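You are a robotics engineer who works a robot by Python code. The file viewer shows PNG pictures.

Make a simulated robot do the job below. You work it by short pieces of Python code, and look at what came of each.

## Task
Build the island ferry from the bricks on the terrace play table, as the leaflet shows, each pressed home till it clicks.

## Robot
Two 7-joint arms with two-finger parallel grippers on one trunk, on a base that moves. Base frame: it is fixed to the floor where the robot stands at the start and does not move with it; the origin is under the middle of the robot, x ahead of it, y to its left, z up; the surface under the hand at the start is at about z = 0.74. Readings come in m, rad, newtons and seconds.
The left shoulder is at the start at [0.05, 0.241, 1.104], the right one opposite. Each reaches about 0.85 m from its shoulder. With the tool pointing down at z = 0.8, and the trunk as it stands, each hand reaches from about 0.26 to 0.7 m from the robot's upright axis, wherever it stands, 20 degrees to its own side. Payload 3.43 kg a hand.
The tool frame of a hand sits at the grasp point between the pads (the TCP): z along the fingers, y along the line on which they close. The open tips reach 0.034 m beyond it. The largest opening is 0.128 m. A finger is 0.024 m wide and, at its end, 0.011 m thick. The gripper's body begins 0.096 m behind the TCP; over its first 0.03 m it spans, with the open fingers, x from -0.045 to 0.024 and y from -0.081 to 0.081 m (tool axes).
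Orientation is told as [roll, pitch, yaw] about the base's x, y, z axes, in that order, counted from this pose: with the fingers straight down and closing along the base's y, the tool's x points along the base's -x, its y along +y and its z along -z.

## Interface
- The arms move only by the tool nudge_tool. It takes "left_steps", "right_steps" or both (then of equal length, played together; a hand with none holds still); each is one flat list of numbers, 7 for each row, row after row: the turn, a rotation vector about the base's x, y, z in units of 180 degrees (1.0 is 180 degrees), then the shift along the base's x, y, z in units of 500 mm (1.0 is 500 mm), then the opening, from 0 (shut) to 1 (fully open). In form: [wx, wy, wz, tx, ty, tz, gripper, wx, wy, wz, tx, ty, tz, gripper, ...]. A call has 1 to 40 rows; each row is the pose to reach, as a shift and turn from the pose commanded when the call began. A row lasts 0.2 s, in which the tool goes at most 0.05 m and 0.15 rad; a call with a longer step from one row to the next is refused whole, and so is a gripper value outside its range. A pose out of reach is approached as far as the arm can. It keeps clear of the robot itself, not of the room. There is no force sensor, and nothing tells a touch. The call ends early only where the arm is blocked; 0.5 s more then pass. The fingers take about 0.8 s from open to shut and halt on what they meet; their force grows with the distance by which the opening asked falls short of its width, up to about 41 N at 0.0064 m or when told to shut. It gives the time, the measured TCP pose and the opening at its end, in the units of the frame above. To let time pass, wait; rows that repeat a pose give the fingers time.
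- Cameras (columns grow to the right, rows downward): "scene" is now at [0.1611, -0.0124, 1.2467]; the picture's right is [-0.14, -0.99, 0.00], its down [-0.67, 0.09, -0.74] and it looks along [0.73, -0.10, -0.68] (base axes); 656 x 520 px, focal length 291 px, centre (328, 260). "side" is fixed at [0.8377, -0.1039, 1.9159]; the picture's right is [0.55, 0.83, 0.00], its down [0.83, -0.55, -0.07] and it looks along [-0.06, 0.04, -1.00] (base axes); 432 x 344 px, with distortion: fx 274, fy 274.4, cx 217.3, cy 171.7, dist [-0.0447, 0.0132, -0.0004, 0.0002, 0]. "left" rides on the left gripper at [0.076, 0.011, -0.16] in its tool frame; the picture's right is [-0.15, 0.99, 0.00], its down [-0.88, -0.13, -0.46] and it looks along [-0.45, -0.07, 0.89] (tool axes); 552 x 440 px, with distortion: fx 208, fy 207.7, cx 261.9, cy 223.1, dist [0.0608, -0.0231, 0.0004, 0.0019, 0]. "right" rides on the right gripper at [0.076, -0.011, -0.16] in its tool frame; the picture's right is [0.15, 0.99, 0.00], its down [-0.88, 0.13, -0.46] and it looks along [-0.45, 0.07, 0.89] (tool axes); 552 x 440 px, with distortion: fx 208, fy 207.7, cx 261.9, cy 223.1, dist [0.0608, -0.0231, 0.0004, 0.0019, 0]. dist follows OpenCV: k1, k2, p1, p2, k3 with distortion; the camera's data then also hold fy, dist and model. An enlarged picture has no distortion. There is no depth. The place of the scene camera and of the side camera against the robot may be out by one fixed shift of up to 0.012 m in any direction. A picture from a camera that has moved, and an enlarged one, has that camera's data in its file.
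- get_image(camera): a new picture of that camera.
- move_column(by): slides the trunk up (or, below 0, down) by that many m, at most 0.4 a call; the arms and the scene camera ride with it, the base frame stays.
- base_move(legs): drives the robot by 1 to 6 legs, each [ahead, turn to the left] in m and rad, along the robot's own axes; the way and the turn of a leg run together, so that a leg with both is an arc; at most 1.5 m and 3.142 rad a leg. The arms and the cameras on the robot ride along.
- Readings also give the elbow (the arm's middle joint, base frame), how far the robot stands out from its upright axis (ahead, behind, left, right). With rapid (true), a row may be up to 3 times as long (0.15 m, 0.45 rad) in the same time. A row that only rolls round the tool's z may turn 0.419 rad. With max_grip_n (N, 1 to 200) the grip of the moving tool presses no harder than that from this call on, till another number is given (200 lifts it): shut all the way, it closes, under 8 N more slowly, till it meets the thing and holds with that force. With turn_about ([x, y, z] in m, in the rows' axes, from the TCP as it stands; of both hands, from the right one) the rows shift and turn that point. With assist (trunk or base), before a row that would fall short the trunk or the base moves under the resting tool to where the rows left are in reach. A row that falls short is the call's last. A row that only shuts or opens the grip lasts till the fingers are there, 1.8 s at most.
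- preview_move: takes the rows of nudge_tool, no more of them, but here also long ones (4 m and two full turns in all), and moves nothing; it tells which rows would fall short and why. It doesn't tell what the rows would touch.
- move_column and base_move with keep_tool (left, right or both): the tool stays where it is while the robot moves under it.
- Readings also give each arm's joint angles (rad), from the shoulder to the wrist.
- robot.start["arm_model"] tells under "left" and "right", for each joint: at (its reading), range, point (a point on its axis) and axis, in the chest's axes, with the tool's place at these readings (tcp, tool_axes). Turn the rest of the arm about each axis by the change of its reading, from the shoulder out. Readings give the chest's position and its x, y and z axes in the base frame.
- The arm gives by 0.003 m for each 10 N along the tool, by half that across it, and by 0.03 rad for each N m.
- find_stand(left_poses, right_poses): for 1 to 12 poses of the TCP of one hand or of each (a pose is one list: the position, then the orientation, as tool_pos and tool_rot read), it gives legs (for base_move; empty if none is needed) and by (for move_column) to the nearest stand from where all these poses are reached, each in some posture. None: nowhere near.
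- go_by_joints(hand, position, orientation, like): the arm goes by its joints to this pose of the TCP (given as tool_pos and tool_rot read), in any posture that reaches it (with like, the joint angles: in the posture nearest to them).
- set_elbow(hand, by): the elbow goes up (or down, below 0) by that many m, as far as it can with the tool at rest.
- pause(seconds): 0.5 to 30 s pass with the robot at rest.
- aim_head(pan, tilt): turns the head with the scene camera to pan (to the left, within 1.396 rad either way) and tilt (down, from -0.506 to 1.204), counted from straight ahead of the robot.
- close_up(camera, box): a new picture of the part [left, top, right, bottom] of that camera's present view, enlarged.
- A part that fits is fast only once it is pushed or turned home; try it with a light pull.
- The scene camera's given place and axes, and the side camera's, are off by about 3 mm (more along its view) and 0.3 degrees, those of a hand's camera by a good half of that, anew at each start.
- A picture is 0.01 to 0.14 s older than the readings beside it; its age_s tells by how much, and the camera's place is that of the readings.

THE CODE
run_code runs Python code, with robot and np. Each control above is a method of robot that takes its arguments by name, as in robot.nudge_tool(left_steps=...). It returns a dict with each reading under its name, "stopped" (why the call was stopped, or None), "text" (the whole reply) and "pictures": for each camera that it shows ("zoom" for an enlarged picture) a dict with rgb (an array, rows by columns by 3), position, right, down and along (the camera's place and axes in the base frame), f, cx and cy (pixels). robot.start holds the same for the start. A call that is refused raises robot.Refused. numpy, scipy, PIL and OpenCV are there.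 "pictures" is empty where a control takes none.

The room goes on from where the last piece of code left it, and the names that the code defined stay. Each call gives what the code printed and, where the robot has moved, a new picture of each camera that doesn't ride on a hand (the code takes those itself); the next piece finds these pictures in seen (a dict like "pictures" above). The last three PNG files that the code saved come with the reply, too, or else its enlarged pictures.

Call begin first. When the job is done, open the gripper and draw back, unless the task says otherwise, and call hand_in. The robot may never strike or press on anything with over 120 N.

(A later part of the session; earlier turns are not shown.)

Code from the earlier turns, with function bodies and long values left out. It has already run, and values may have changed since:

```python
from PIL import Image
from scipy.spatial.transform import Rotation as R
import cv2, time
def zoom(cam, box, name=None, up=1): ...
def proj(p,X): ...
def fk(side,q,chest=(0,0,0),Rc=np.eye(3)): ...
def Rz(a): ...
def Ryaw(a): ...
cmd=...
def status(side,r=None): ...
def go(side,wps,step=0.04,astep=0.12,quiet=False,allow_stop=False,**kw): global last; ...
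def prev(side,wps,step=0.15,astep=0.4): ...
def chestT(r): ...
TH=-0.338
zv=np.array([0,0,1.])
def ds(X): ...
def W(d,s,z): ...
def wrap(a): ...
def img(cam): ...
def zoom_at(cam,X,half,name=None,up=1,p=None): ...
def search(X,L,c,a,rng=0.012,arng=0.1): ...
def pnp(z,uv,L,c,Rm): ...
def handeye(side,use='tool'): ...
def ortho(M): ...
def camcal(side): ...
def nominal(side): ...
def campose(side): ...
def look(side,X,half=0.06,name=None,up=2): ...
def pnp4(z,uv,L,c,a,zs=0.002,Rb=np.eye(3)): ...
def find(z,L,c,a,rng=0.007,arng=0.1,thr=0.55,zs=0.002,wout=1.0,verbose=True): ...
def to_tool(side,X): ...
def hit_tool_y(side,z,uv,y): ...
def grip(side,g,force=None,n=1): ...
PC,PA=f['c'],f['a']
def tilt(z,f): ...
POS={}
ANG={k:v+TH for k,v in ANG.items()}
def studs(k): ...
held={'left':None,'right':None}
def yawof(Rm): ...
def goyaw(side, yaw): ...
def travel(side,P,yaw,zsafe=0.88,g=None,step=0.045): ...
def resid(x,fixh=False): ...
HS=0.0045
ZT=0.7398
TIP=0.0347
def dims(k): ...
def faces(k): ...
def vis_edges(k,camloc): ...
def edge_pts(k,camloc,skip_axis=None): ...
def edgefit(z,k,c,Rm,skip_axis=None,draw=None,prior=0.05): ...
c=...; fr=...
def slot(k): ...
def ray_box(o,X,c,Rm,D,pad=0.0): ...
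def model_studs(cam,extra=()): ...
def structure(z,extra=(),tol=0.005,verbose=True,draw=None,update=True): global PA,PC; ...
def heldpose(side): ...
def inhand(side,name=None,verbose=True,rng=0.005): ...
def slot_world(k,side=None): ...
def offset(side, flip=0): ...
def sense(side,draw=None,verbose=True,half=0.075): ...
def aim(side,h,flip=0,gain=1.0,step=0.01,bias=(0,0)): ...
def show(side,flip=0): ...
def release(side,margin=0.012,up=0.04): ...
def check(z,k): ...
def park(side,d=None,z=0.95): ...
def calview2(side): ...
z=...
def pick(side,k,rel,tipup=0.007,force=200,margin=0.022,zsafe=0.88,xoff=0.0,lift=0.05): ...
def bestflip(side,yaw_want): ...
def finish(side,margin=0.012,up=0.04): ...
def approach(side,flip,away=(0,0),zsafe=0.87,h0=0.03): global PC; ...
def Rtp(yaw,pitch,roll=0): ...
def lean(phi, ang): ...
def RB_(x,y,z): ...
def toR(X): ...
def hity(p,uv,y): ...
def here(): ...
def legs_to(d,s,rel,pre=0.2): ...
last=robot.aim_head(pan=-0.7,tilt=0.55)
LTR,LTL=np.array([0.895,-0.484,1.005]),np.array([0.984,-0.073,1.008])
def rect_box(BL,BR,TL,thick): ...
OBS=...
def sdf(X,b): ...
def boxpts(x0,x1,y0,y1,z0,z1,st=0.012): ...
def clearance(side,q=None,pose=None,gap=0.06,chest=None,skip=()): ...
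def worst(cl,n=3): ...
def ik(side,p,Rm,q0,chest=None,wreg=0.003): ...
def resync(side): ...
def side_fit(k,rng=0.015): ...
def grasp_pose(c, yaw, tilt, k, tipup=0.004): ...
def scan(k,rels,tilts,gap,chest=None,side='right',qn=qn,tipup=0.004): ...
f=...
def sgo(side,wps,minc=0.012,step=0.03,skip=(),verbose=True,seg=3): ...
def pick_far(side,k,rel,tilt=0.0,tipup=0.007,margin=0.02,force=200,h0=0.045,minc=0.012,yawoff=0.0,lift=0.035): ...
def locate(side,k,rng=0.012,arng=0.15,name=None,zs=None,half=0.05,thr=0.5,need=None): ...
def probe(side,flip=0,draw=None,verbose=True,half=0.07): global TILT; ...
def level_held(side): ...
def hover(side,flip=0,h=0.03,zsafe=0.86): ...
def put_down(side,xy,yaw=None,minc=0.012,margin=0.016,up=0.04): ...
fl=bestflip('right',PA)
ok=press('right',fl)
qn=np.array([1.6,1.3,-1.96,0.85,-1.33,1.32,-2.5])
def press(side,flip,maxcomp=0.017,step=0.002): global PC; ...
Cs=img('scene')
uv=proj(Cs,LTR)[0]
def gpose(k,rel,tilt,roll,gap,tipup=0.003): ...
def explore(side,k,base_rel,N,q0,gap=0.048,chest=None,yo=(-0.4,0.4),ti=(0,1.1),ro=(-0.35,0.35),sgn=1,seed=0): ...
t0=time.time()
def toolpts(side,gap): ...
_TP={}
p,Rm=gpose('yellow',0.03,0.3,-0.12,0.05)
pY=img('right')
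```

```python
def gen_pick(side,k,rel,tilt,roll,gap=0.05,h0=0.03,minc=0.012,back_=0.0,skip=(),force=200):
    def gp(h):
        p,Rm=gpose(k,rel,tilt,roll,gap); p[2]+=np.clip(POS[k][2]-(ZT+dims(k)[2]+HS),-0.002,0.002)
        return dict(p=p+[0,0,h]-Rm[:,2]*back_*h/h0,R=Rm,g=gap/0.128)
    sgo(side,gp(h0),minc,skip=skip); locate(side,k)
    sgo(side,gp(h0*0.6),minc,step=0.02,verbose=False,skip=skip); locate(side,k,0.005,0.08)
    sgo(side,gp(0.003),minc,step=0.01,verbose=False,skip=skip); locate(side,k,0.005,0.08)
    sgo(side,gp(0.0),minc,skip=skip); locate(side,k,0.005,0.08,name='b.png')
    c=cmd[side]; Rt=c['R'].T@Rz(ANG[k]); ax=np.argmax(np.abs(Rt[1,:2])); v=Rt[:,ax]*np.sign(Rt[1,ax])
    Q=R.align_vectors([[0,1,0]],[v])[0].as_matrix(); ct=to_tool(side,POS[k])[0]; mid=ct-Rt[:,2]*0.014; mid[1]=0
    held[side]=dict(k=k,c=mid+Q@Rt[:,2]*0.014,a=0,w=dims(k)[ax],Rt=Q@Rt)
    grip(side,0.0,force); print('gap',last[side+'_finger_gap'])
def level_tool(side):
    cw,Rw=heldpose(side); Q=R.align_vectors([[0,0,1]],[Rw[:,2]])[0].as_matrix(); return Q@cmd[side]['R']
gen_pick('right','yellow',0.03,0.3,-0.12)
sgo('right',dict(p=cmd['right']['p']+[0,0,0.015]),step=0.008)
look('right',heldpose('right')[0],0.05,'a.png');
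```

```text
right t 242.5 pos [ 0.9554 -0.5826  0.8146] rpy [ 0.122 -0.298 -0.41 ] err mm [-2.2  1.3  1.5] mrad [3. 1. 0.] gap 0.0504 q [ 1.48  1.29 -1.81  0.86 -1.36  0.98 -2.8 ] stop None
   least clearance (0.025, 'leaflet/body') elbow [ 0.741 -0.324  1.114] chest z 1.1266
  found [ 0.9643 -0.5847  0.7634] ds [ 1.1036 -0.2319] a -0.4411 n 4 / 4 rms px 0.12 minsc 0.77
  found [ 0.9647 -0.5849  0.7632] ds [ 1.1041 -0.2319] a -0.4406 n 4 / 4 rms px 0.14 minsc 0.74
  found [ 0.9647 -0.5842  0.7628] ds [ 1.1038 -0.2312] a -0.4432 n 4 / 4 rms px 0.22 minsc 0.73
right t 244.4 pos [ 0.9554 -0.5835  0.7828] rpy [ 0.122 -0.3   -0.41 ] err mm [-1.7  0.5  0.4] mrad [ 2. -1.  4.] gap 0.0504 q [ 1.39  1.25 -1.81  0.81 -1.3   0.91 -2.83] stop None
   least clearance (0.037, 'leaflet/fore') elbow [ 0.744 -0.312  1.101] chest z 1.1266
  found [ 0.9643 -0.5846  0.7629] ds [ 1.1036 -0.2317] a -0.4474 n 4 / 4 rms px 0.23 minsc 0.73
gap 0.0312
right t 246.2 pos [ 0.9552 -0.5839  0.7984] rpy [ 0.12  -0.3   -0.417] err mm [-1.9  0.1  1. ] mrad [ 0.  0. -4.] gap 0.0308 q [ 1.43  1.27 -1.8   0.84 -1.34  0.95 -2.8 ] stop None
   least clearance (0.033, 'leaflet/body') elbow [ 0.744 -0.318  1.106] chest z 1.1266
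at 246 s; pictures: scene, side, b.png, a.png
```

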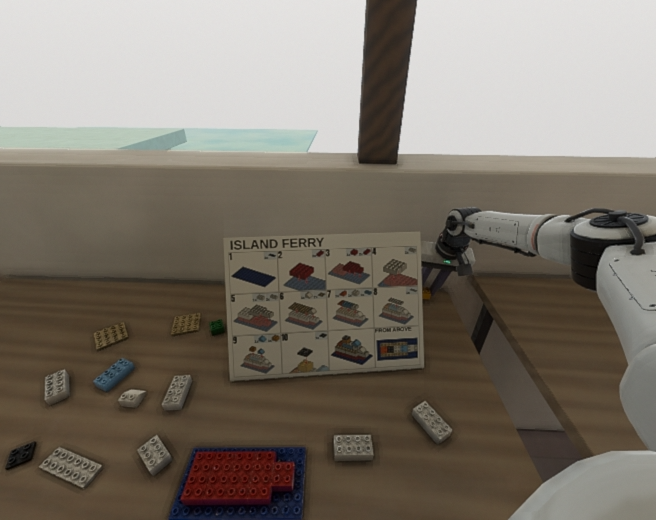

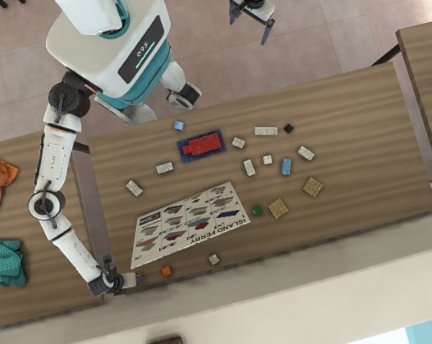

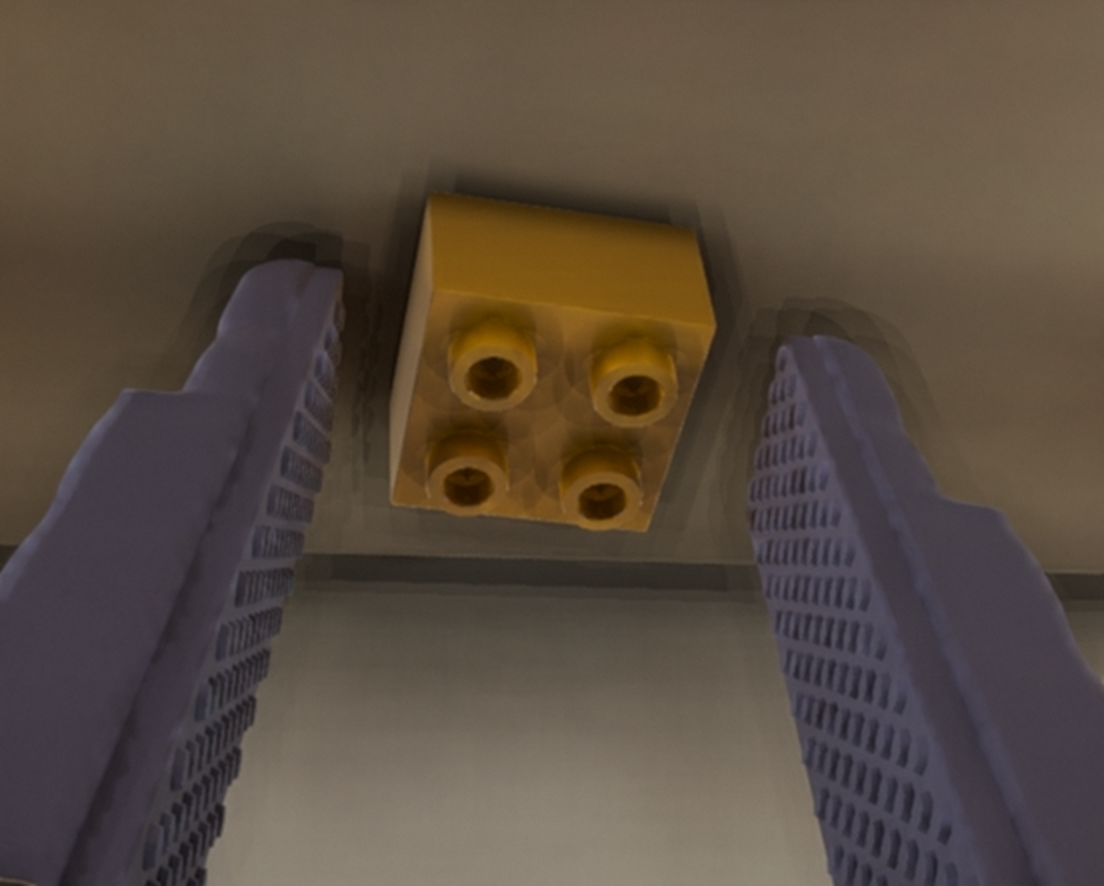

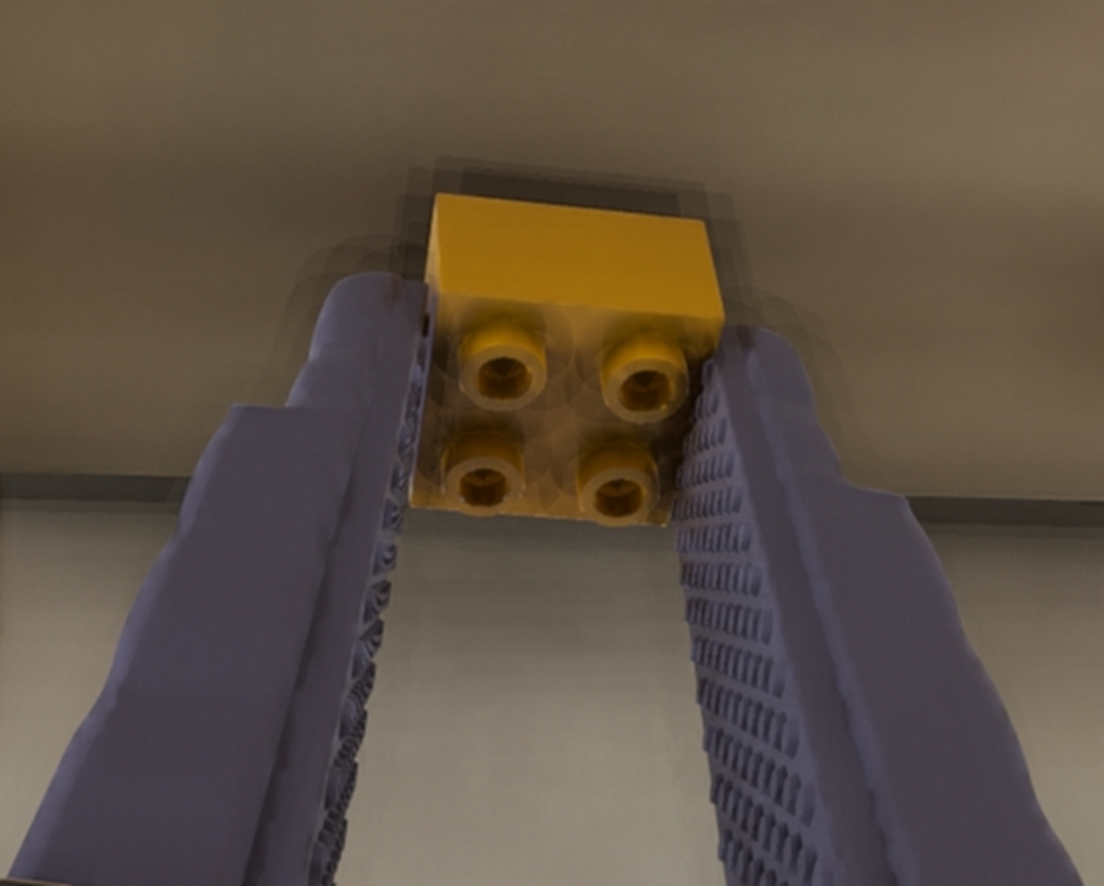

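```python
sgo('right',[dict(p=W(1.04,-0.285,0.81)),dict(p=W(0.86,-0.285,0.83))],step=0.04,seg=4)
Rl=Rz(-0.5)@level_tool('right')
sgo('right',[dict(p=W(0.80,-0.20,0.85),R=Rl)],step=0.04,seg=6)
held['right']['a']=wrap(np.arctan2(*heldpose('right')[1][[1,0],0])-yawof(cmd['right']['R']))
inhand('right','c.png')
sgo('right',[dict(R=level_tool('right'))])
put_down('right',W(0.775,-0.06,0)[:2],TH-1.2)
```

```text
right t 248.6 pos [ 0.7162 -0.5537  0.8292] rpy [ 0.121 -0.3   -0.418] err mm [-0.6  0.4 -0.8] mrad [ 1. -0. -5.] gap 0.0308 q [ 1.44  2.1  -1.74  2.04 -1.78  0.99 -2.34] stop None
   least clearance (0.042, 'leaflet/body') elbow [ 0.552 -0.475  1.139] chest z 1.1234
right t 250.0 pos [ 0.6855 -0.4543  0.8503] rpy [ 0.    -0.297 -0.881] err mm [-2.9 -0.3  0.3] mrad [ 1.  1. -3.] gap 0.0308 q [ 1.39  1.82 -1.61  2.34 -1.98  1.47 -1.29] stop None
   least clearance (0.066, 'leaflet/finger') elbow [ 0.632 -0.437  1.134] chest z 1.1234
  in hand mm [-0.73  1.08 21.7 ] ring [-0.81  1.08 21.67] a -0.0124 -0.008 n 4 tilt(tool x,y) [-0.292  0.103] fit 0.46 0.55
right t 250.6 pos [ 0.6858 -0.454   0.8508] rpy [ 0.103 -0.292 -0.912] err mm [-2.6 -0.   0.8] mrad [ 1.  6. -4.] gap 0.0308 q [ 1.42  1.91 -1.64  2.38 -2.    1.36 -1.3 ] stop None
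   least clearance (0.066, 'leaflet/finger') elbow [ 0.605 -0.451  1.131] chest z 1.1207
right t 253.8 pos [ 0.7063 -0.3057  0.7841] rpy [ 0.108 -0.299 -1.558] err mm [-1.5  1.   1.5] mrad [-3. -0. -1.] gap 0.0308 q [ 1.35  1.16 -1.73  2.13 -2.    1.6  -0.16] stop None
   least clearance (0.043, 'foot/finger') elbow [ 0.755 -0.287  1.089] chest z 1.1214
  found [ 0.7109 -0.3122  0.7628] ds [ 0.7742 -0.0588] a -1.5453 n 4 / 4 rms px 0.13 minsc 0.87
at 256 s; pictures: scene, side, c.png
```

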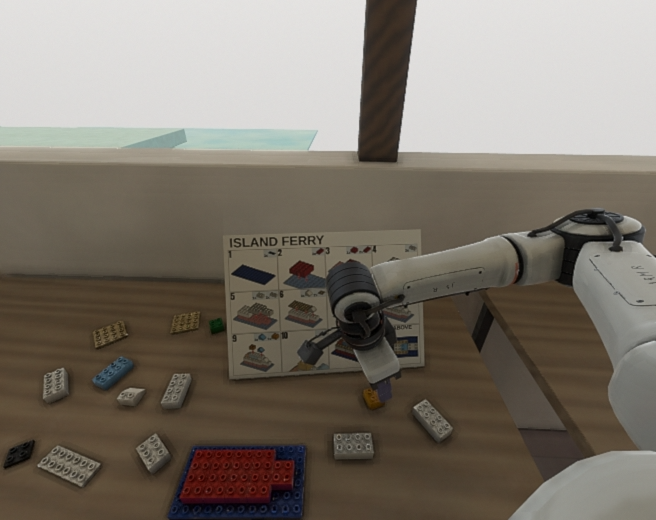

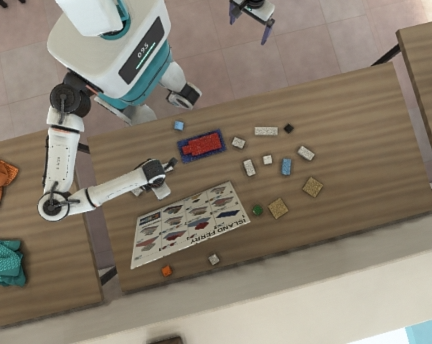

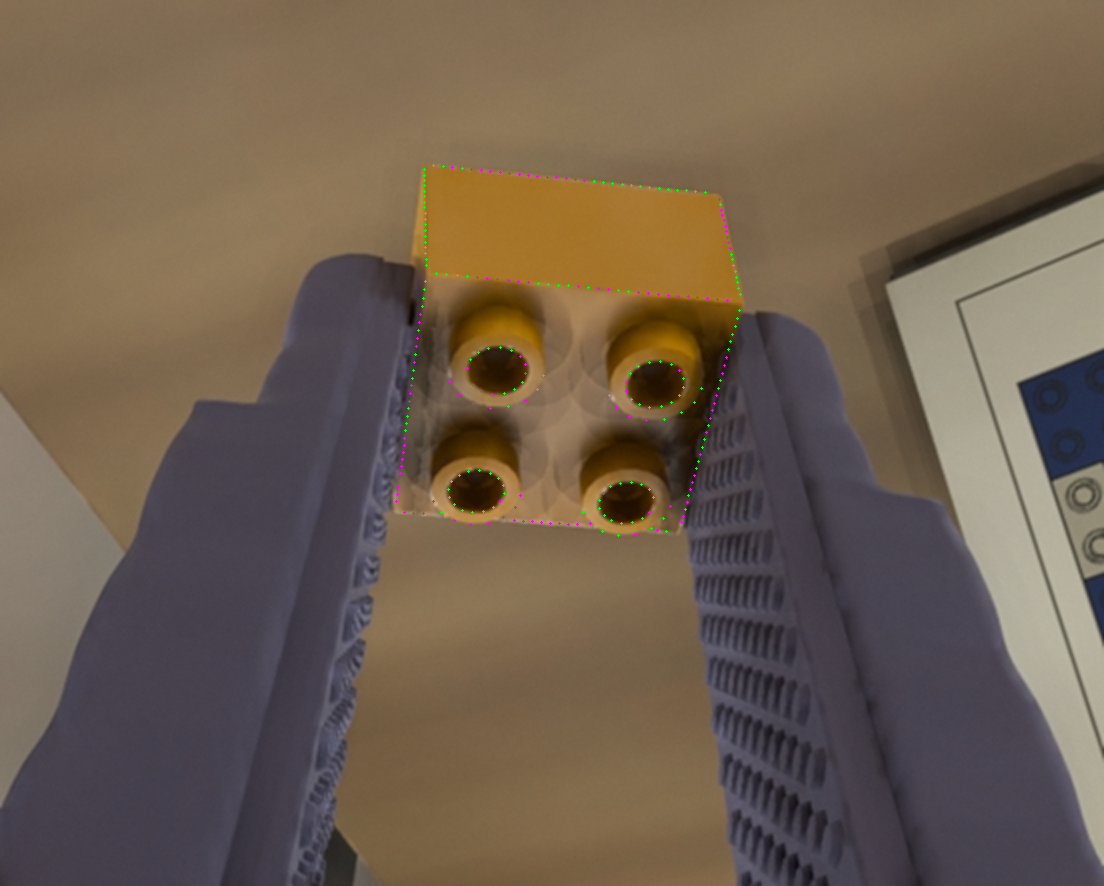

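```python
LBR,LBL=W(0.858,-0.175,0.74),W(0.805,0.242,0.74); LTR,LTL=W(1.008,-0.158,1.006),W(0.955,0.259,1.007)
OBS['leaflet']=rect_box(LBL,LBR,LTL,0.008)
exl=(LBL-LBR)/np.linalg.norm(LBL-LBR); eyl=np.cross(exl,zv); Lw=np.linalg.norm(LBL-LBR); mid=(LBL+LBR)/2
OBS['foot']=(mid+eyl*0.095+[0,0,0.002],np.c_[exl,eyl,-zv],np.array([Lw/2,0.095,0.003]))
OBS['ribs']=(mid+eyl*0.15+[0,0,0.12],np.c_[exl,eyl,-zv],np.array([Lw/2-0.083,0.03,0.12]))
locate('right','yellow')
def tool_clear(side,p,Rm,gap):
    cl=clearance(side,None,(p,Rm),gap)
    for k_ in cl:
        if k_ in('wall/finger','foot/finger'): cl[k_]+=0.02
    return cl
rows=[]
for a in np.arange(0.1,0.75,0.1):
  for r_ in np.arange(-0.4,0.01,0.1):
    best=None
    for t in np.arange(0.3,1.2,0.05):
        p,Rm=gpose('oslope',np.pi+a,t,r_,0.052); cl=worst(tool_clear('right',p,Rm,0.052),3)
        if best is None or cl[0][1]>best[0][0][1]: best=(cl,t)
    rows.append((best[0][0][1],round(a,1),round(r_,1),round(best[1],2),best[0]))
for r_ in rows:
    if r_[0]>0.008: print(r_)
```

```text
found [ 0.7109 -0.3122  0.7628] ds [ 0.7742 -0.0588] a -1.5462 n 4 / 4 rms px 0.11 minsc 0.86
(0.021, np.float64(0.1), np.float64(-0.4), np.float64(0.45), [('wall/body', 0.021), ('leaflet/body', 0.022), ('ribs/body', 0.035)])
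(0.018, np.float64(0.1), np.float64(-0.3), np.float64(0.35), [('leaflet/wrist', 0.018), ('wall/body', 0.02), ('ribs/body', 0.021)])
(0.022, np.float64(0.2), np.float64(-0.4), np.float64(0.65), [('leaflet/body', 0.022), ('wall/body', 0.024), ('wall/finger', 0.039)])
(0.018, np.float64(0.2), np.float64(-0.3), np.float64(0.45), [('wall/body', 0.018), ('leaflet/body', 0.021), ('leaflet/wrist', 0.026)])
(0.009, np.float64(0.2), np.float64(-0.2), np.float64(0.3), [('leaflet/wrist', 0.009), ('wall/body', 0.013), ('ribs/body', 0.014)])
(0.027, np.float64(0.3), np.float64(-0.4), np.float64(0.9), [('wall/body', 0.027), ('table/cam', 0.03), ('leaflet/body', 0.035)])
(0.018, np.float64(0.3), np.float64(-0.3), np.float64(0.75), [('leaflet/body', 0.018), ('wall/body', 0.029), ('wall/finger', 0.037)])
(0.014, np.float64(0.3), np.float64(-0.2), np.float64(0.5), [('leaflet/wrist', 0.014), ('leaflet/body', 0.016), ('ribs/body', 0.019)])
(0.017, np.float64(0.4), np.float64(-0.4), np.float64(0.95), [('wall/body', 0.017), ('table/cam', 0.021), ('wall/finger', 0.035)])
(0.027, np.float64(0.4), np.float64(-0.3), np.float64(0.9), [('wall/body', 0.027), ('leaflet/body', 0.03), ('table/cam', 0.034)])
(0.017, np.float64(0.4), np.float64(-0.2), np.float64(1.0), [('leaflet/body', 0.017), ('table/cam', 0.017), ('wall/finger', 0.036)])
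(0.018, np.float64(0.5), np.float64(-0.3), np.float64(0.95), [('wall/body', 0.018), ('table/cam', 0.024), ('wall/finger', 0.035)])
(0.027, np.float64(0.5), np.float64(-0.2), np.float64(0.95), [('table/cam', 0.027), ('leaflet/body', 0.029), ('wall/body', 0.031)])
(0.013, np.float64(0.5), np.float64(-0.1), np.float64(0.55), [('leaflet/body', 0.013), ('wall/body', 0.016), ('leaflet/wrist', 0.016)])
(0.019, np.float64(0.6), np.float64(-0.2), np.float64(0.95), [('wall/body', 0.019), ('table/cam', 0.027), ('wall/finger', 0.034)])
(0.025, np.float64(0.6), np.float64(-0.1), np.float64(0.95), [('leaflet/body', 0.025), ('table/cam', 0.028), ('wall/body', 0.032)])
(0.011, np.float64(0.6), np.float64(-0.0), np.float64(1.0), [('leaflet/body', 0.011), ('table/cam', 0.019), ('wall/finger', 0.036)])
(0.009, np.float64(0.7), np.float64(-0.2), np.float64(1.0), [('wall/body', 0.009), ('table/cam', 0.017), ('wall/finger', 0.034)])
(0.02, np.float64(0.7), np.float64(-0.1), np.float64(0.95), [('wall/body', 0.02), ('table/cam', 0.028), ('wall/finger', 0.034)])
(0.022, np.float64(0.7), np.float64(-0.0), np.float64(0.95), [('leaflet/body', 0.022), ('table/cam', 0.029), ('wall/body', 0.034)])
at 256 s; pictures: 711_zoom.png
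```

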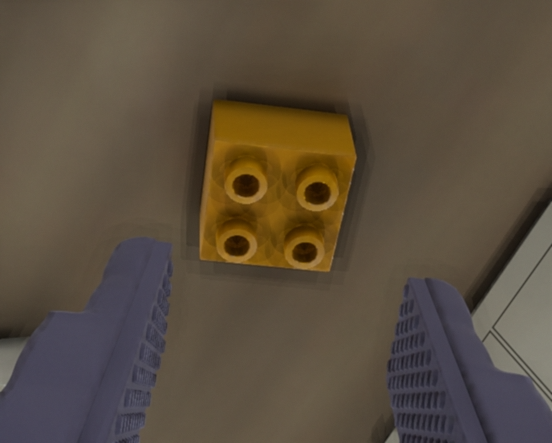

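```python
cen=POS['oslope'].copy(); print(ds(cen))
def rake_pose(yaw,tilt,roll,gap,xo=0.0,cen=None,ang=None,tipup=0.003,clear=0.005):
    cen=POS['oslope'] if cen is None else cen; ang=ANG['oslope'] if ang is None else ang
    Rm=Ryaw(yaw)@R.from_euler('y',-tilt).as_matrix()@R.from_euler('x',roll).as_matrix()
    low=min((Rm@np.array([x,y,TIP]))[2] for x in (-.012,.012) for y in (-gap/2-0.009,gap/2+0.009)); zt=ZT+tipup-low
    V=np.vstack(faces('oslope'))@Rz(ang).T+cen
    yh=Rm[:,1]*[1,1,0]; yh/=np.linalg.norm(yh); xh=np.cross(yh,zv)
    tipL=Rm@np.array([0,gap/2,TIP-0.004])
    p=np.array([cen[0],cen[1],zt])-tipL*[1,1,0]+xh*xo
    s_=((V-p)@Rm[:,1]).max()+clear-gap/2; p=p+yh*s_/(yh@Rm[:,1])
    return p,Rm,(p+Rm@np.array([0,gap/2,TIP]))[2]-ZT
res=[]
for yw in np.arange(0.0,0.8,0.1):
  for r_ in (0,-0.08,-0.16,-0.24):
    for gap in (0.06,0.08,0.1,0.118):
      best=None
      for t in np.arange(0.2,1.05,0.08):
        p,Rm,hL=rake_pose(TH+yw,t,r_,gap,0.003); cl=worst(tool_clear('right',p,Rm,gap),3)
        if best is None or cl[0][1]>best[0][0][1]: best=(cl,t,hL)
      res.append((best[0][0][1],round(float(yw),1),r_,gap,round(float(best[1]),2),round(float(best[2]),4),best[0]))
res.sort(key=lambda r:-r[0])
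for r_ in [r for r in res if r[5]<0.021][:25]:
    p,Rm,hL=rake_pose(TH+r_[1],r_[4],r_[2],r_[3],0.003); q,e=ik('right',p,Rm,qn)
    print(r_[:6],[c[0] for c in r_[6][:2]],'| ik',round(e,3),q.round(2),worst({k:v for k,v in clearance('right',q,gap=r_[3]).items() if 'fore' in k or 'upper' in k},1))
```

```text
[ 1.103  -0.1068  0.7635]
(0.018, 0.7, -0.16, 0.06, 1.0, 0.019) ['leaflet/body', 'table/cam'] | ik 0.0 [ 1.53  1.24 -2.52  0.98 -2.32 -0.57 -2.05] [('leaflet/fore', 0.066)]
(0.015, 0.7, -0.08, 0.08, 0.52, 0.0151) ['leaflet/wrist', 'wall/body'] | ik 0.051 [ 1.61  1.27 -2.13  1.22 -1.57  0.51 -2.95] [('leaflet/fore', -0.029)]
(0.014, 0.6, -0.16, 0.06, 0.52, 0.0185) ['leaflet/body', 'leaflet/wrist'] | ik 0.048 [ 1.4   1.3  -1.82  1.21 -1.57  0.59 -2.95] [('leaflet/fore', -0.027)]
(0.013, 0.4, -0.16, 0.08, 0.28, 0.0199) ['wall/body', 'leaflet/wrist'] | ik 0.038 [ 1.25  1.16 -1.47  0.93 -1.56  0.98 -2.95] [('leaflet/fore', -0.043)]
(0.013, 0.6, -0.08, 0.1, 0.52, 0.0165) ['wall/finger', 'leaflet/wrist'] | ik 0.041 [ 1.47  1.28 -1.93  1.17 -1.57  0.58 -2.95] [('leaflet/fore', -0.027)]
(0.012, 0.7, 0, 0.1, 0.84, 0.0119) ['leaflet/body', 'wall/finger'] | ik 0.025 [ 1.61  1.34 -2.33  1.26 -1.58  0.03 -2.95] [('leaflet/fore', 0.013)]
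(0.011, 0.3, -0.16, 0.06, 0.2, 0.0162) ['wall/body', 'leaflet/wrist'] | ik 0.029 [ 1.24  1.07 -1.39  0.79 -1.56  1.1  -2.95] [('leaflet/fore', -0.04)]
(0.01, 0.4, -0.08, 0.118, 0.28, 0.0161) ['leaflet/wrist', 'wall/body'] | ik 0.033 [ 1.32  1.14 -1.59  0.9  -1.56  0.96 -2.95] [('leaflet/fore', -0.042)]
(0.01, 0.5, -0.08, 0.118, 0.44, 0.0173) ['leaflet/wrist', 'wall/finger'] | ik 0.035 [ 1.36  1.25 -1.73  1.07 -1.57  0.73 -2.95] [('leaflet/fore', -0.032)]
(0.009, 0.2, -0.16, 0.08, 0.2, 0.0193) ['leaflet/cam', 'leaflet/wrist'] | ik 0.019 [ 1.23  1.05 -1.35  0.71 -1.55  1.13 -2.95] [('leaflet/fore', -0.03)]
(0.009, 0.3, -0.08, 0.1, 0.2, 0.0139) ['wall/body', 'leaflet/wrist'] | ik 0.026 [ 1.3   1.06 -1.51  0.76 -1.56  1.09 -2.95] [('leaflet/fore', -0.039)]
(0.009, 0.5, -0.08, 0.1, 0.68, 0.0173) ['leaflet/body', 'leaflet/wrist'] | ik 0.018 [ 1.33  1.35 -1.82  1.21 -1.56  0.4  -2.95] [('leaflet/fore', -0.003)]
(0.009, 0.5, -0.16, 0.06, 0.28, 0.0169) ['wall/body', 'leaflet/wrist'] | ik 0.048 [ 1.3   1.17 -1.56  1.   -1.57  0.95 -2.95] [('leaflet/fore', -0.053)]
(0.009, 0.6, -0.08, 0.08, 0.6, 0.0156) ['leaflet/wrist', 'leaflet/body'] | ik 0.033 [ 1.47  1.32 -1.97  1.22 -1.57  0.47 -2.95] [('leaflet/fore', -0.019)]
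(0.009, 0.7, -0.08, 0.1, 1.0, 0.0178) ['wall/finger', 'table/cam'] | ik 0.0 [ 1.54  1.25 -2.51  1.   -2.25 -0.49 -2.12] [('leaflet/fore', 0.065)]
(0.008, 0.2, -0.08, 0.118, 0.2, 0.0153) ['leaflet/wrist', 'leaflet/cam'] | ik 0.016 [ 1.28  1.04 -1.46  0.67 -1.55  1.12 -2.95] [('leaflet/fore', -0.029)]
(0.008, 0.4, -0.08, 0.08, 0.2, 0.0124) ['wall/body', 'leaflet/wrist'] | ik 0.035 [ 1.33  1.08 -1.57  0.83 -1.56  1.06 -2.95] [('leaflet/fore', -0.044)]
(0.008, 0.5, 0, 0.118, 1.0, 0.0131) ['leaflet/body', 'leaflet/wrist'] | ik 0.007 [ 1.64  1.31 -2.52  1.23 -1.37 -0.24 -2.95] [('leaflet/fore', 0.033)]
(0.008, 0.6, 0, 0.118, 0.92, 0.0125) ['wall/finger', 'leaflet/body'] | ik 0.001 [ 1.67  1.3  -2.52  1.18 -2.1  -0.17 -2.28] [('leaflet/fore', 0.035)]
(0.008, 0.7, -0.08, 0.06, 0.6, 0.0143) ['leaflet/body', 'leaflet/wrist'] | ik 0.043 [ 1.63  1.3  -2.19  1.27 -1.57  0.4  -2.95] [('leaflet/fore', -0.02)]
(0.007, 0.3, -0.16, 0.08, 0.2, 0.0193) ['wall/body', 'leaflet/wrist'] | ik 0.032 [ 1.24  1.09 -1.39  0.79 -1.56  1.1  -2.95] [('leaflet/fore', -0.036)]
(0.007, 0.4, -0.16, 0.06, 0.2, 0.0162) ['wall/body', 'ribs/body'] | ik 0.042 [ 1.27  1.1  -1.46  0.86 -1.56  1.07 -2.95] [('leaflet/fore', -0.044)]
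(0.007, 0.5, -0.08, 0.06, 0.2, 0.0108) ['ribs/body', 'wall/body'] | ik 0.043 [ 1.37  1.09 -1.66  0.91 -1.57  1.02 -2.95] [('leaflet/fore', -0.046)]
(0.007, 0.6, 0, 0.1, 0.76, 0.0113) ['leaflet/body', 'leaflet/wrist'] | ik 0.014 [ 1.48  1.35 -2.08  1.24 -1.58  0.23 -2.95] [('leaflet/fore', 0.003)]
(0.007, 0.7, 0, 0.08, 0.68, 0.0105) ['leaflet/body', 'leaflet/wrist'] | ik 0.028 [ 1.65  1.31 -2.28  1.26 -1.58  0.28 -2.95] [('leaflet/fore', -0.012)]
at 256 s; pictures: none, as the robot has not moved
```

```python
def flat_pose(cen,yaw,tilt,camtop=True,over=0.004,tipup=0.0015,roll=0.0):
    Rm=Ryaw(yaw)@R.from_euler('y',-tilt).as_matrix()@R.from_euler('x',roll).as_matrix()
    lowc=Rm@np.array([0.012,0,TIP]); xh=np.array([np.cos(yaw),np.sin(yaw),0])
    p=np.array([cen[0],cen[1],ZT+tipup])+xh*over-lowc
    if camtop: Rm=Rm@Rz(np.pi)
    return p,Rm
for top in (True,False):
  for yw in (0.8,0.9,1.0,1.1):
    for t in (0.9,1.0,1.1,1.2,1.28):
        p,Rm=flat_pose(POS['oslope'],TH+yw,t,top,over=0.0); cl=worst(tool_clear('right',p,Rm,0.06),3)
        if cl[0][1]<0.012: continue
        q,e=ik('right',p,Rm,np.array([1.3,1.2,-1.7,0.9,0.0,0.8,-1.3 if top else 1.8]))
        print(top,yw,t,cl,'| ik',round(e,3),q.round(2),worst({k:v for k,v in clearance('right',q,gap=0.06).items() if 'fore' in k or 'upper' in k},1))
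```

```text
True 0.8 1.2 [('leaflet/body', 0.012), ('table/body', 0.013), ('leaflet/cam', 0.022)] | ik 0.0 [ 0.68  1.31 -1.43  1.05  0.86  0.5  -2.45] [('table/fore', 0.056)]
True 0.9 1.0 [('leaflet/body', 0.015), ('leaflet/cam', 0.021), ('ribs/finger', 0.032)] | ik 0.0 [ 0.97  1.32 -1.63  0.98  0.18  0.48 -1.82] [('leaflet/fore', 0.063)]
True 0.9 1.1 [('leaflet/body', 0.021), ('table/body', 0.028), ('leaflet/cam', 0.029)] | ik 0.0 [ 0.82  1.3  -1.52  0.95  0.44  0.54 -2.07] [('leaflet/fore', 0.073)]
True 0.9 1.2 [('table/body', 0.013), ('leaflet/body', 0.028), ('foot/finger', 0.028)] | ik 0.0 [ 0.71  1.27 -1.45  0.9   0.63  0.65 -2.25] [('table/fore', 0.056)]
True 1.0 0.9 [('leaflet/body', 0.022), ('leaflet/cam', 0.024), ('wall/body', 0.032)] | ik 0.0 [ 1.12  1.26 -1.76  0.85 -0.07  0.63 -1.61] [('leaflet/fore', 0.065)]
True 1.0 1.0 [('leaflet/body', 0.029), ('leaflet/cam', 0.033), ('ribs/finger', 0.034)] | ik 0.0 [ 0.98  1.26 -1.65  0.82  0.13  0.66 -1.81] [('leaflet/fore', 0.078)]
True 1.0 1.1 [('table/body', 0.028), ('foot/finger', 0.031), ('ribs/finger', 0.035)] | ik 0.0 [ 0.86  1.24 -1.56  0.77  0.32  0.73 -1.99] [('table/fore', 0.08)]
True 1.0 1.2 [('table/body', 0.013), ('foot/finger', 0.028), ('foot/body', 0.032)] | ik 0.0 [ 0.75  1.19 -1.47  0.69  0.45  0.83 -2.11] [('table/fore', 0.056)]
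True 1.1 0.9 [('wall/body', 0.021), ('wall/finger', 0.034), ('leaflet/cam', 0.035)] | ik 0.0 [ 1.1   1.18 -1.75  0.65 -0.06  0.82 -1.67] [('leaflet/fore', 0.075)]
True 1.1 1.0 [('wall/body', 0.026), ('foot/finger', 0.034), ('wall/finger', 0.035)] | ik 0.0 [ 0.98  1.17 -1.65  0.6   0.09  0.87 -1.82] [('leaflet/fore', 0.087)]
True 1.1 1.1 [('table/body', 0.028), ('wall/body', 0.03), ('foot/finger', 0.031)] | ik 0.0 [ 0.87  1.12 -1.56  0.51  0.22  0.96 -1.93] [('table/fore', 0.08)]
True 1.1 1.2 [('table/body', 0.013), ('foot/finger', 0.028), ('wall/body', 0.034)] | ik 0.0 [ 0.78  1.03 -1.46  0.32  0.3   1.09 -2.  ] [('table/fore', 0.056)]
False 0.9 1.0 [('leaflet/body', 0.015), ('table/cam', 0.017), ('ribs/finger', 0.032)] | ik 0.0 [ 0.97  1.32 -1.64  0.98  0.19  0.48  1.32] [('leaflet/fore', 0.063)]
False 1.0 0.9 [('leaflet/body', 0.022), ('wall/body', 0.032), ('ribs/finger', 0.034)] | ik 0.0 [ 1.12  1.26 -1.77  0.85 -0.07  0.63  1.53] [('leaflet/fore', 0.065)]
False 1.0 1.0 [('table/cam', 0.017), ('leaflet/body', 0.029), ('ribs/finger', 0.034)] | ik 0.0 [ 0.99  1.26 -1.66  0.82  0.14  0.66  1.33] [('leaflet/fore', 0.078)]
False 1.1 0.9 [('wall/body', 0.021), ('wall/finger', 0.034), ('leaflet/body', 0.035)] | ik 0.0 [ 1.1   1.18 -1.75  0.65 -0.06  0.82  1.47] [('leaflet/fore', 0.075)]
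False 1.1 1.0 [('table/cam', 0.017), ('wall/body', 0.026), ('foot/finger', 0.034)] | ik 0.0 [ 0.98  1.17 -1.66  0.6   0.09  0.87  1.32] [('leaflet/fore', 0.087)]
at 256 s; pictures: none, as the robot has not moved
```

```python
YO=TH+1.0; TO=1.07
pO,RO=flat_pose(POS['oslope'],YO,TO,True,over=0.0); xh=np.array([np.cos(YO),np.sin(YO),0])
sgo('right',[dict(p=W(0.78,-0.12,0.87),R=Ryaw(TH-1.5)),dict(p=W(0.84,-0.30,0.87),R=Ryaw(YO-np.pi),g=0.062/0.128)],step=0.045,seg=6)
pre=pO-xh*0.15+[0,0,0.04]; print(ds(pre))
sgo('right',[dict(p=W(0.93,-0.30,0.85),R=lean(YO,0.5)@Ryaw(YO-np.pi)),dict(p=pre,R=RO)],seg=3)
pY=img('right'); Image.fromarray(pY['rgb']).resize((1104,880),Image.LANCZOS).save('a.png')
```

```text
right t 258.8 pos [ 0.6918 -0.5625  0.8693] rpy [ 0.     0.    -2.482] err mm [-1.2 -0.9 -0.7] mrad [-0. -0. -2.] gap 0.0619 q [ 1.45  1.98 -1.55  1.87 -1.55  1.48 -0.37] stop None
   least clearance (0.06, 'leaflet/finger') elbow [ 0.585 -0.462  1.133] chest z 1.1206
[ 1.0086 -0.2537  0.8085]
right t 262.7 pos [ 0.8653 -0.5731  0.8061] rpy [-0.012  1.067 -2.489] err mm [-2.1  0.7 -2.4] mrad [3. 6. 1.] gap 0.0619 q [ 2.5   2.04 -2.56  1.13 -0.74  0.9  -1.5 ] stop None
   least clearance (0.062, 'foot/finger') elbow [ 0.607 -0.428  1.001] chest z 1.1174
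at 263 s; pictures: scene, side, a.png
```

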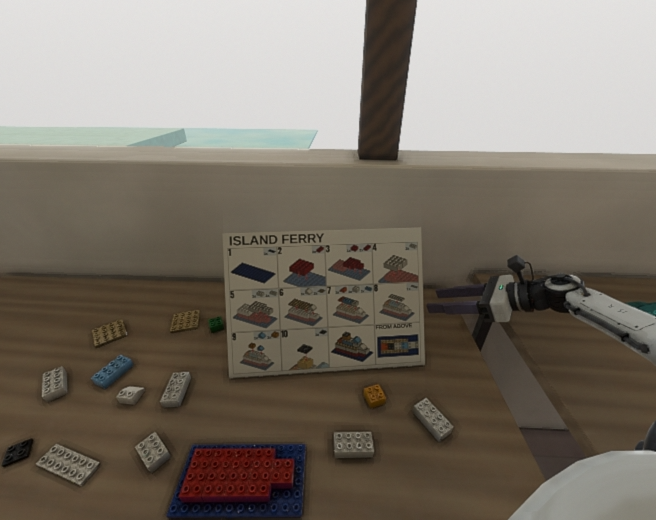

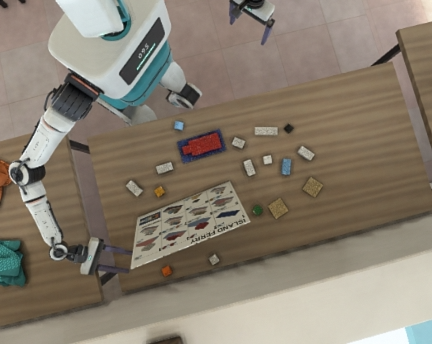

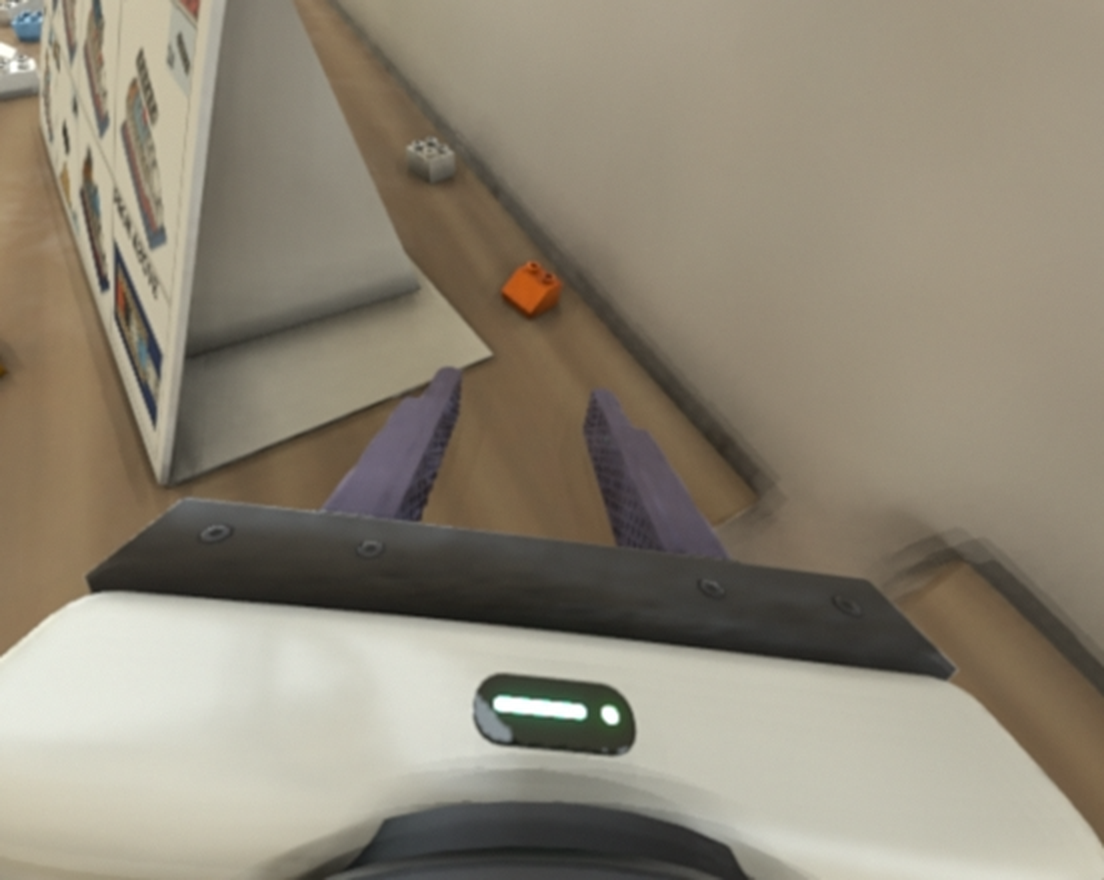

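```python
def gpO(bk,up):
    p,Rm=flat_pose(POS['oslope'],YO,TO,True,over=0.001); return dict(p=p-xh*bk+[0,0,up],R=Rm)
sgo('right',gpO(0.09,0.025),seg=2); POS['oslope'][2]=0.7635; locate('right','oslope',rng=0.008)
sgo('right',gpO(0.045,0.012),seg=2,step=0.02); POS['oslope'][2]=0.7635; z,f=locate('right','oslope',rng=0.008)
c,Rm,e,fr=edgefit(z,'oslope',f['c'],Rz(f['a']),draw='b.png',prior=0.01); print(ds(c),R.from_matrix(Rm).as_euler('xyz'),e,fr)
pY=img('right'); Image.fromarray(pY['rgb']).resize((1104,880),Image.LANCZOS).save('a.png')
zoom_at('scene',W(0.97,-0.2,0.85),0.15,'c.png',1.5);
```

```text
Traceback (most recent call last):
  File "code58", line 4, in <module>
    sgo('right',gpO(0.09,0.025),seg=2); POS['oslope'][2]=0.7635; locate('right','oslope',rng=0.008)
    ~~~^^^^^^^^^^^^^^^^^^^^^^^^^^^^^^^
  File "code40", line 11, in sgo
    if e>0.004 or cl[1]<minc: raise Stop('dry run: at %s err %.3f %s q %s'%(ds(p).round(3),e,cl,q.round(2)))
                              ^^^^^^^^^^^^^^^^^^^^^^^^^^^^^^^^^^^^^^^^^^^^^^^^^^^^^^^^^^^^^^^^^^^^^^^^^^^^^^
Stop: dry run: at [ 1.042 -0.202  0.793] err 0.015 ('foot/finger', 0.022) q [ 2.92  2.28 -2.52  1.18 -1.35  1.   -1.24]
at 263 s; pictures: none, as the robot has not moved
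```

```python
ch,A=chestT(last)
q,e=ik('right',cmd['right']['p'],cmd['right']['R'],np.array([0.86,1.24,-1.56,0.77,0.32,0.73,-1.99])); print(q.round(2),e,ds(fk('right',q,ch,A)[2][3]))
print(ds(last['right_elbow']))
last=robot.set_elbow(hand='right',by=0.08); status('right'); print(ds(last['right_elbow']),last['chest position'])
```

```text
[ 0.8   1.65 -1.7   1.14  0.52  0.84 -2.16] 6.756605938800743e-05 [ 0.6714 -0.409   1.1199]
[ 0.6066 -0.4275  1.0006]
right t 263.1 pos [ 0.8663 -0.5729  0.8057] rpy [-0.01   1.067 -2.487] err mm [-1.1  0.9 -2.8] mrad [2. 5. 1.] gap 0.0619 q [ 2.5   2.04 -2.56  1.13 -0.74  0.9  -1.5 ] stop None
[ 0.6056 -0.4278  1.0031] [0.242, -0.1177, 1.1175]
at 263 s; pictures: scene, side
```

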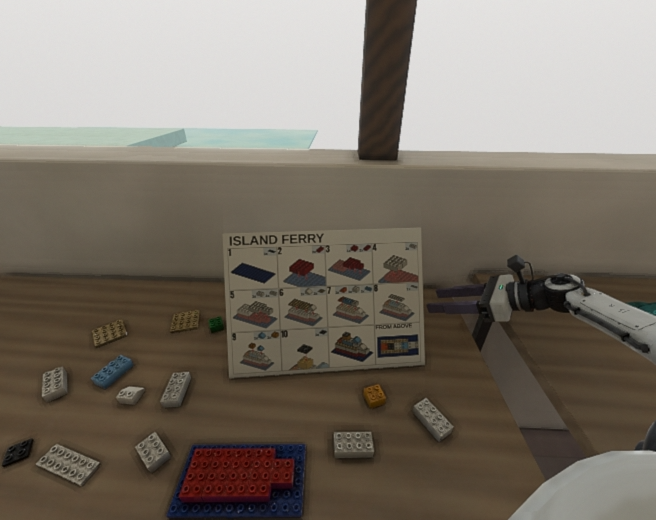

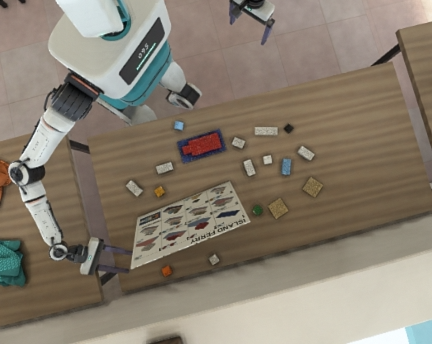

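```python
print(last['text'][:200])
Pf=W(0.90,-0.34,0.92)
sgo('right',[dict(p=W(0.96,-0.30,0.84)),dict(p=Pf)],seg=3)
qa=np.array(last['right_joint angles']); ch,A=chestT(last)
qb,e=ik('right',Pf,cmd['right']['R'],np.array([0.8,1.65,-1.7,1.14,0.52,0.84,-2.16])); print(qb.round(2),e,ds(fk('right',qb,ch,A)[2][3]))
for t in np.linspace(0,1,9):
    q=qa+(qb-qa)*t; p,Rm,J=fk('right',q,ch,A); print(round(t,2),ds(p).round(3),ds(J[3]).round(3),worst(clearance('right',q),2))
```

```text
t: 263.1
left_tool_pos: [0.4163, 0.3154, 0.9677]
left_tool_rot: [0.004, -0.003, 1.945]
left_finger_gap: 0.1281
left_joint angles: [1.321, 1.339, -0.97, 2.224, -1.393, 1.892, -0.702]
left_elbow: [0.157
right t 265.9 pos [ 0.7369 -0.617   0.9199] rpy [-0.01   1.065 -2.489] err mm [ 0.6  2.2 -0.1] mrad [ 1.  7. -1.] gap 0.0619 q [ 1.92  2.33 -1.83  1.5  -0.8   1.12 -1.31] stop None
   least clearance (0.083, 'leaflet/finger') elbow [ 0.492 -0.477  1.043] chest z 1.1161
[ 0.76  2.16 -1.73  1.5   0.48  1.   -2.17] 3.655793441378324e-05 [ 0.5681 -0.4476  1.227 ]
0.0 [ 0.901 -0.338  0.919] [ 0.492 -0.476  1.042] [('leaflet/finger', 0.135), ('table2/finger', 0.155)]
0.12 [ 0.892 -0.334  0.926] [ 0.492 -0.482  1.071] [('leaflet/finger', 0.139), ('table2/finger', 0.163)]
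0.25 [ 0.886 -0.331  0.932] [ 0.495 -0.484  1.1  ] [('leaflet/finger', 0.143), ('table2/finger', 0.171)]
0.38 [ 0.883 -0.328  0.937] [ 0.501 -0.484  1.127] [('leaflet/finger', 0.144), ('table2/finger', 0.177)]
0.5 [ 0.882 -0.326  0.939] [ 0.511 -0.481  1.153] [('leaflet/finger', 0.144), ('table2/finger', 0.18)]
0.62 [ 0.884 -0.326  0.939] [ 0.522 -0.475  1.176] [('leaflet/finger', 0.142), ('table2/finger', 0.18)]
0.75 [ 0.888 -0.328  0.936] [ 0.536 -0.468  1.196] [('leaflet/finger', 0.14), ('table2/finger', 0.176)]
0.88 [ 0.894 -0.332  0.93 ] [ 0.551 -0.458  1.213] [('leaflet/finger', 0.138), ('table2/finger', 0.168)]
1.0 [ 0.9  -0.34  0.92] [ 0.568 -0.448  1.227] [('leaflet/finger', 0.138), ('table2/finger', 0.154)]
at 266 s; pictures: scene, side
```

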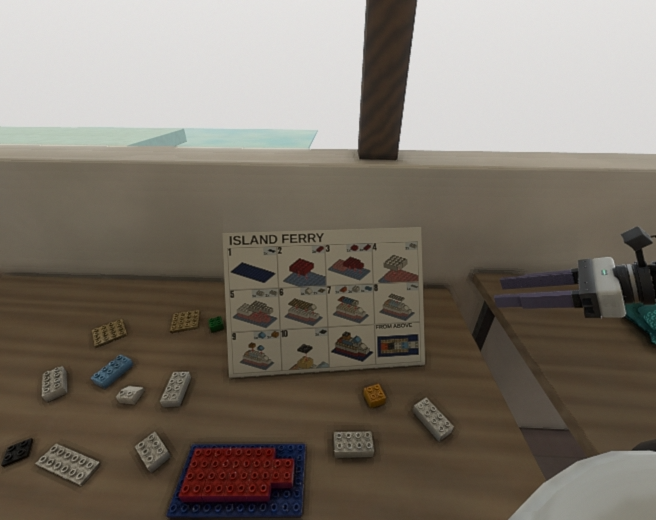

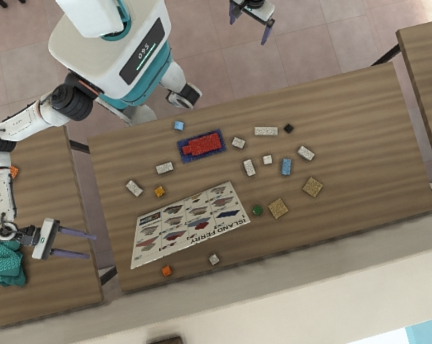

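```python
last=robot.set_elbow(hand='right',by=0.17); status('right'); print(ds(last['right_elbow']),last['chest position'])
if last['right_elbow'][2]>1.15:
    sgo('right',[dict(p=W(0.96,-0.30,0.84)),dict(p=pre)],seg=3)
    prev('right',gpO(0,0),step=0.03)
```

```text
right t 267.8 pos [ 0.737  -0.6175  0.9199] rpy [-0.009  1.066 -2.487] err mm [ 0.7  1.7 -0.1] mrad [1. 6. 0.] gap 0.0619 q [ 0.94  2.17 -1.76  1.5   0.29  0.95 -2.04] stop None
[ 0.5496 -0.4617  1.2098] [0.2418, -0.1175, 1.1177]
right t 270.6 pos [ 0.868  -0.5741  0.8087] rpy [-0.009  1.066 -2.487] err mm [ 0.6 -0.3  0.2] mrad [1. 6. 0.] gap 0.0619 q [ 1.06  1.66 -1.92  1.13  0.44  0.83 -2.12] stop None
   least clearance (0.064, 'foot/finger') elbow [ 0.668 -0.41   1.117] chest z 1.1177
every row is in reach
at 271 s; pictures: scene, side
```

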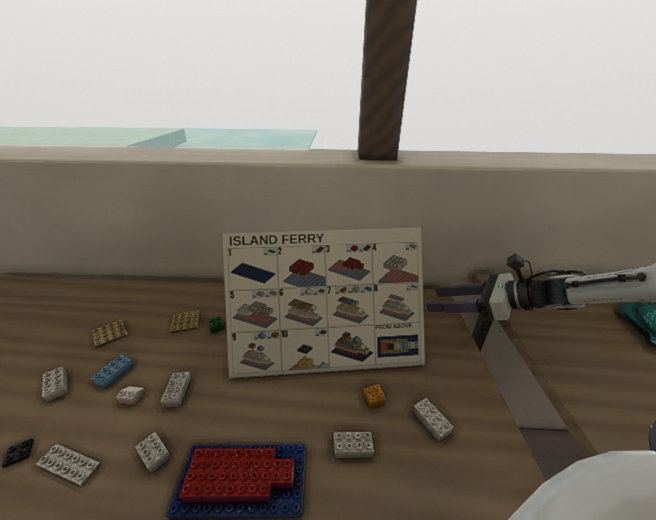

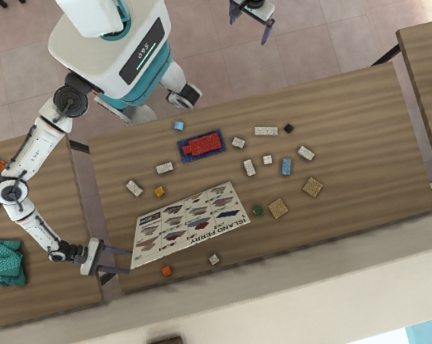

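```python
sgo('right',gpO(0.09,0.025),seg=2); POS['oslope'][2]=0.7635; locate('right','oslope',rng=0.008)
sgo('right',gpO(0.045,0.012),seg=2,step=0.02); POS['oslope'][2]=0.7635; z,f=locate('right','oslope',rng=0.008)
c,Rm,e,fr=edgefit(z,'oslope',f['c'],Rz(f['a']),draw='b.png',prior=0.01); print(ds(c),R.from_matrix(Rm).as_euler('xyz'),e,fr)
pY=img('right'); Image.fromarray(pY['rgb']).resize((1104,880),Image.LANCZOS).save('a.png')
zoom_at('scene',W(0.97,-0.2,0.85),0.15,'c.png',1.5);
```

```text
right t 272.0 pos [ 0.9145 -0.5363  0.7936] rpy [-0.009  1.066 -2.487] err mm [-1.   0.   0.1] mrad [1. 6. 0.] gap 0.0619 q [ 1.07  1.52 -1.88  1.05  0.44  0.75 -2.08] stop None
   least clearance (0.022, 'foot/finger') elbow [ 0.695 -0.384  1.094] chest z 1.1177
  found [ 1.0019 -0.4675  0.7635] ds [ 1.1002 -0.1088] a 3.0767 n 2 / 2 rms px 0.0 minsc 0.8
Traceback (most recent call last):
  File "code62", line 3, in <module>
    sgo('right',gpO(0.045,0.012),seg=2,step=0.02); POS['oslope'][2]=0.7635; z,f=locate('right','oslope',rng=0.008)
    ~~~^^^^^^^^^^^^^^^^^^^^^^^^^^^^^^^^^^^^^^^^^^
  File "code40", line 11, in sgo
    if e>0.004 or cl[1]<minc: raise Stop('dry run: at %s err %.3f %s q %s'%(ds(p).round(3),e,cl,q.round(2)))
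                              ^^^^^^^^^^^^^^^^^^^^^^^^^^^^^^^^^^^^^^^^^^^^^^^^^^^^^^^^^^^^^^^^^^^^^^^^^^^^^^
Stop: dry run: at [ 1.063 -0.167  0.78 ] err 0.000 ('foot/finger', 0.009) q [ 1.07  1.4  -1.88  0.96  0.46  0.72 -2.07]
at 272 s; pictures: scene, side, 748_zoom.png
```

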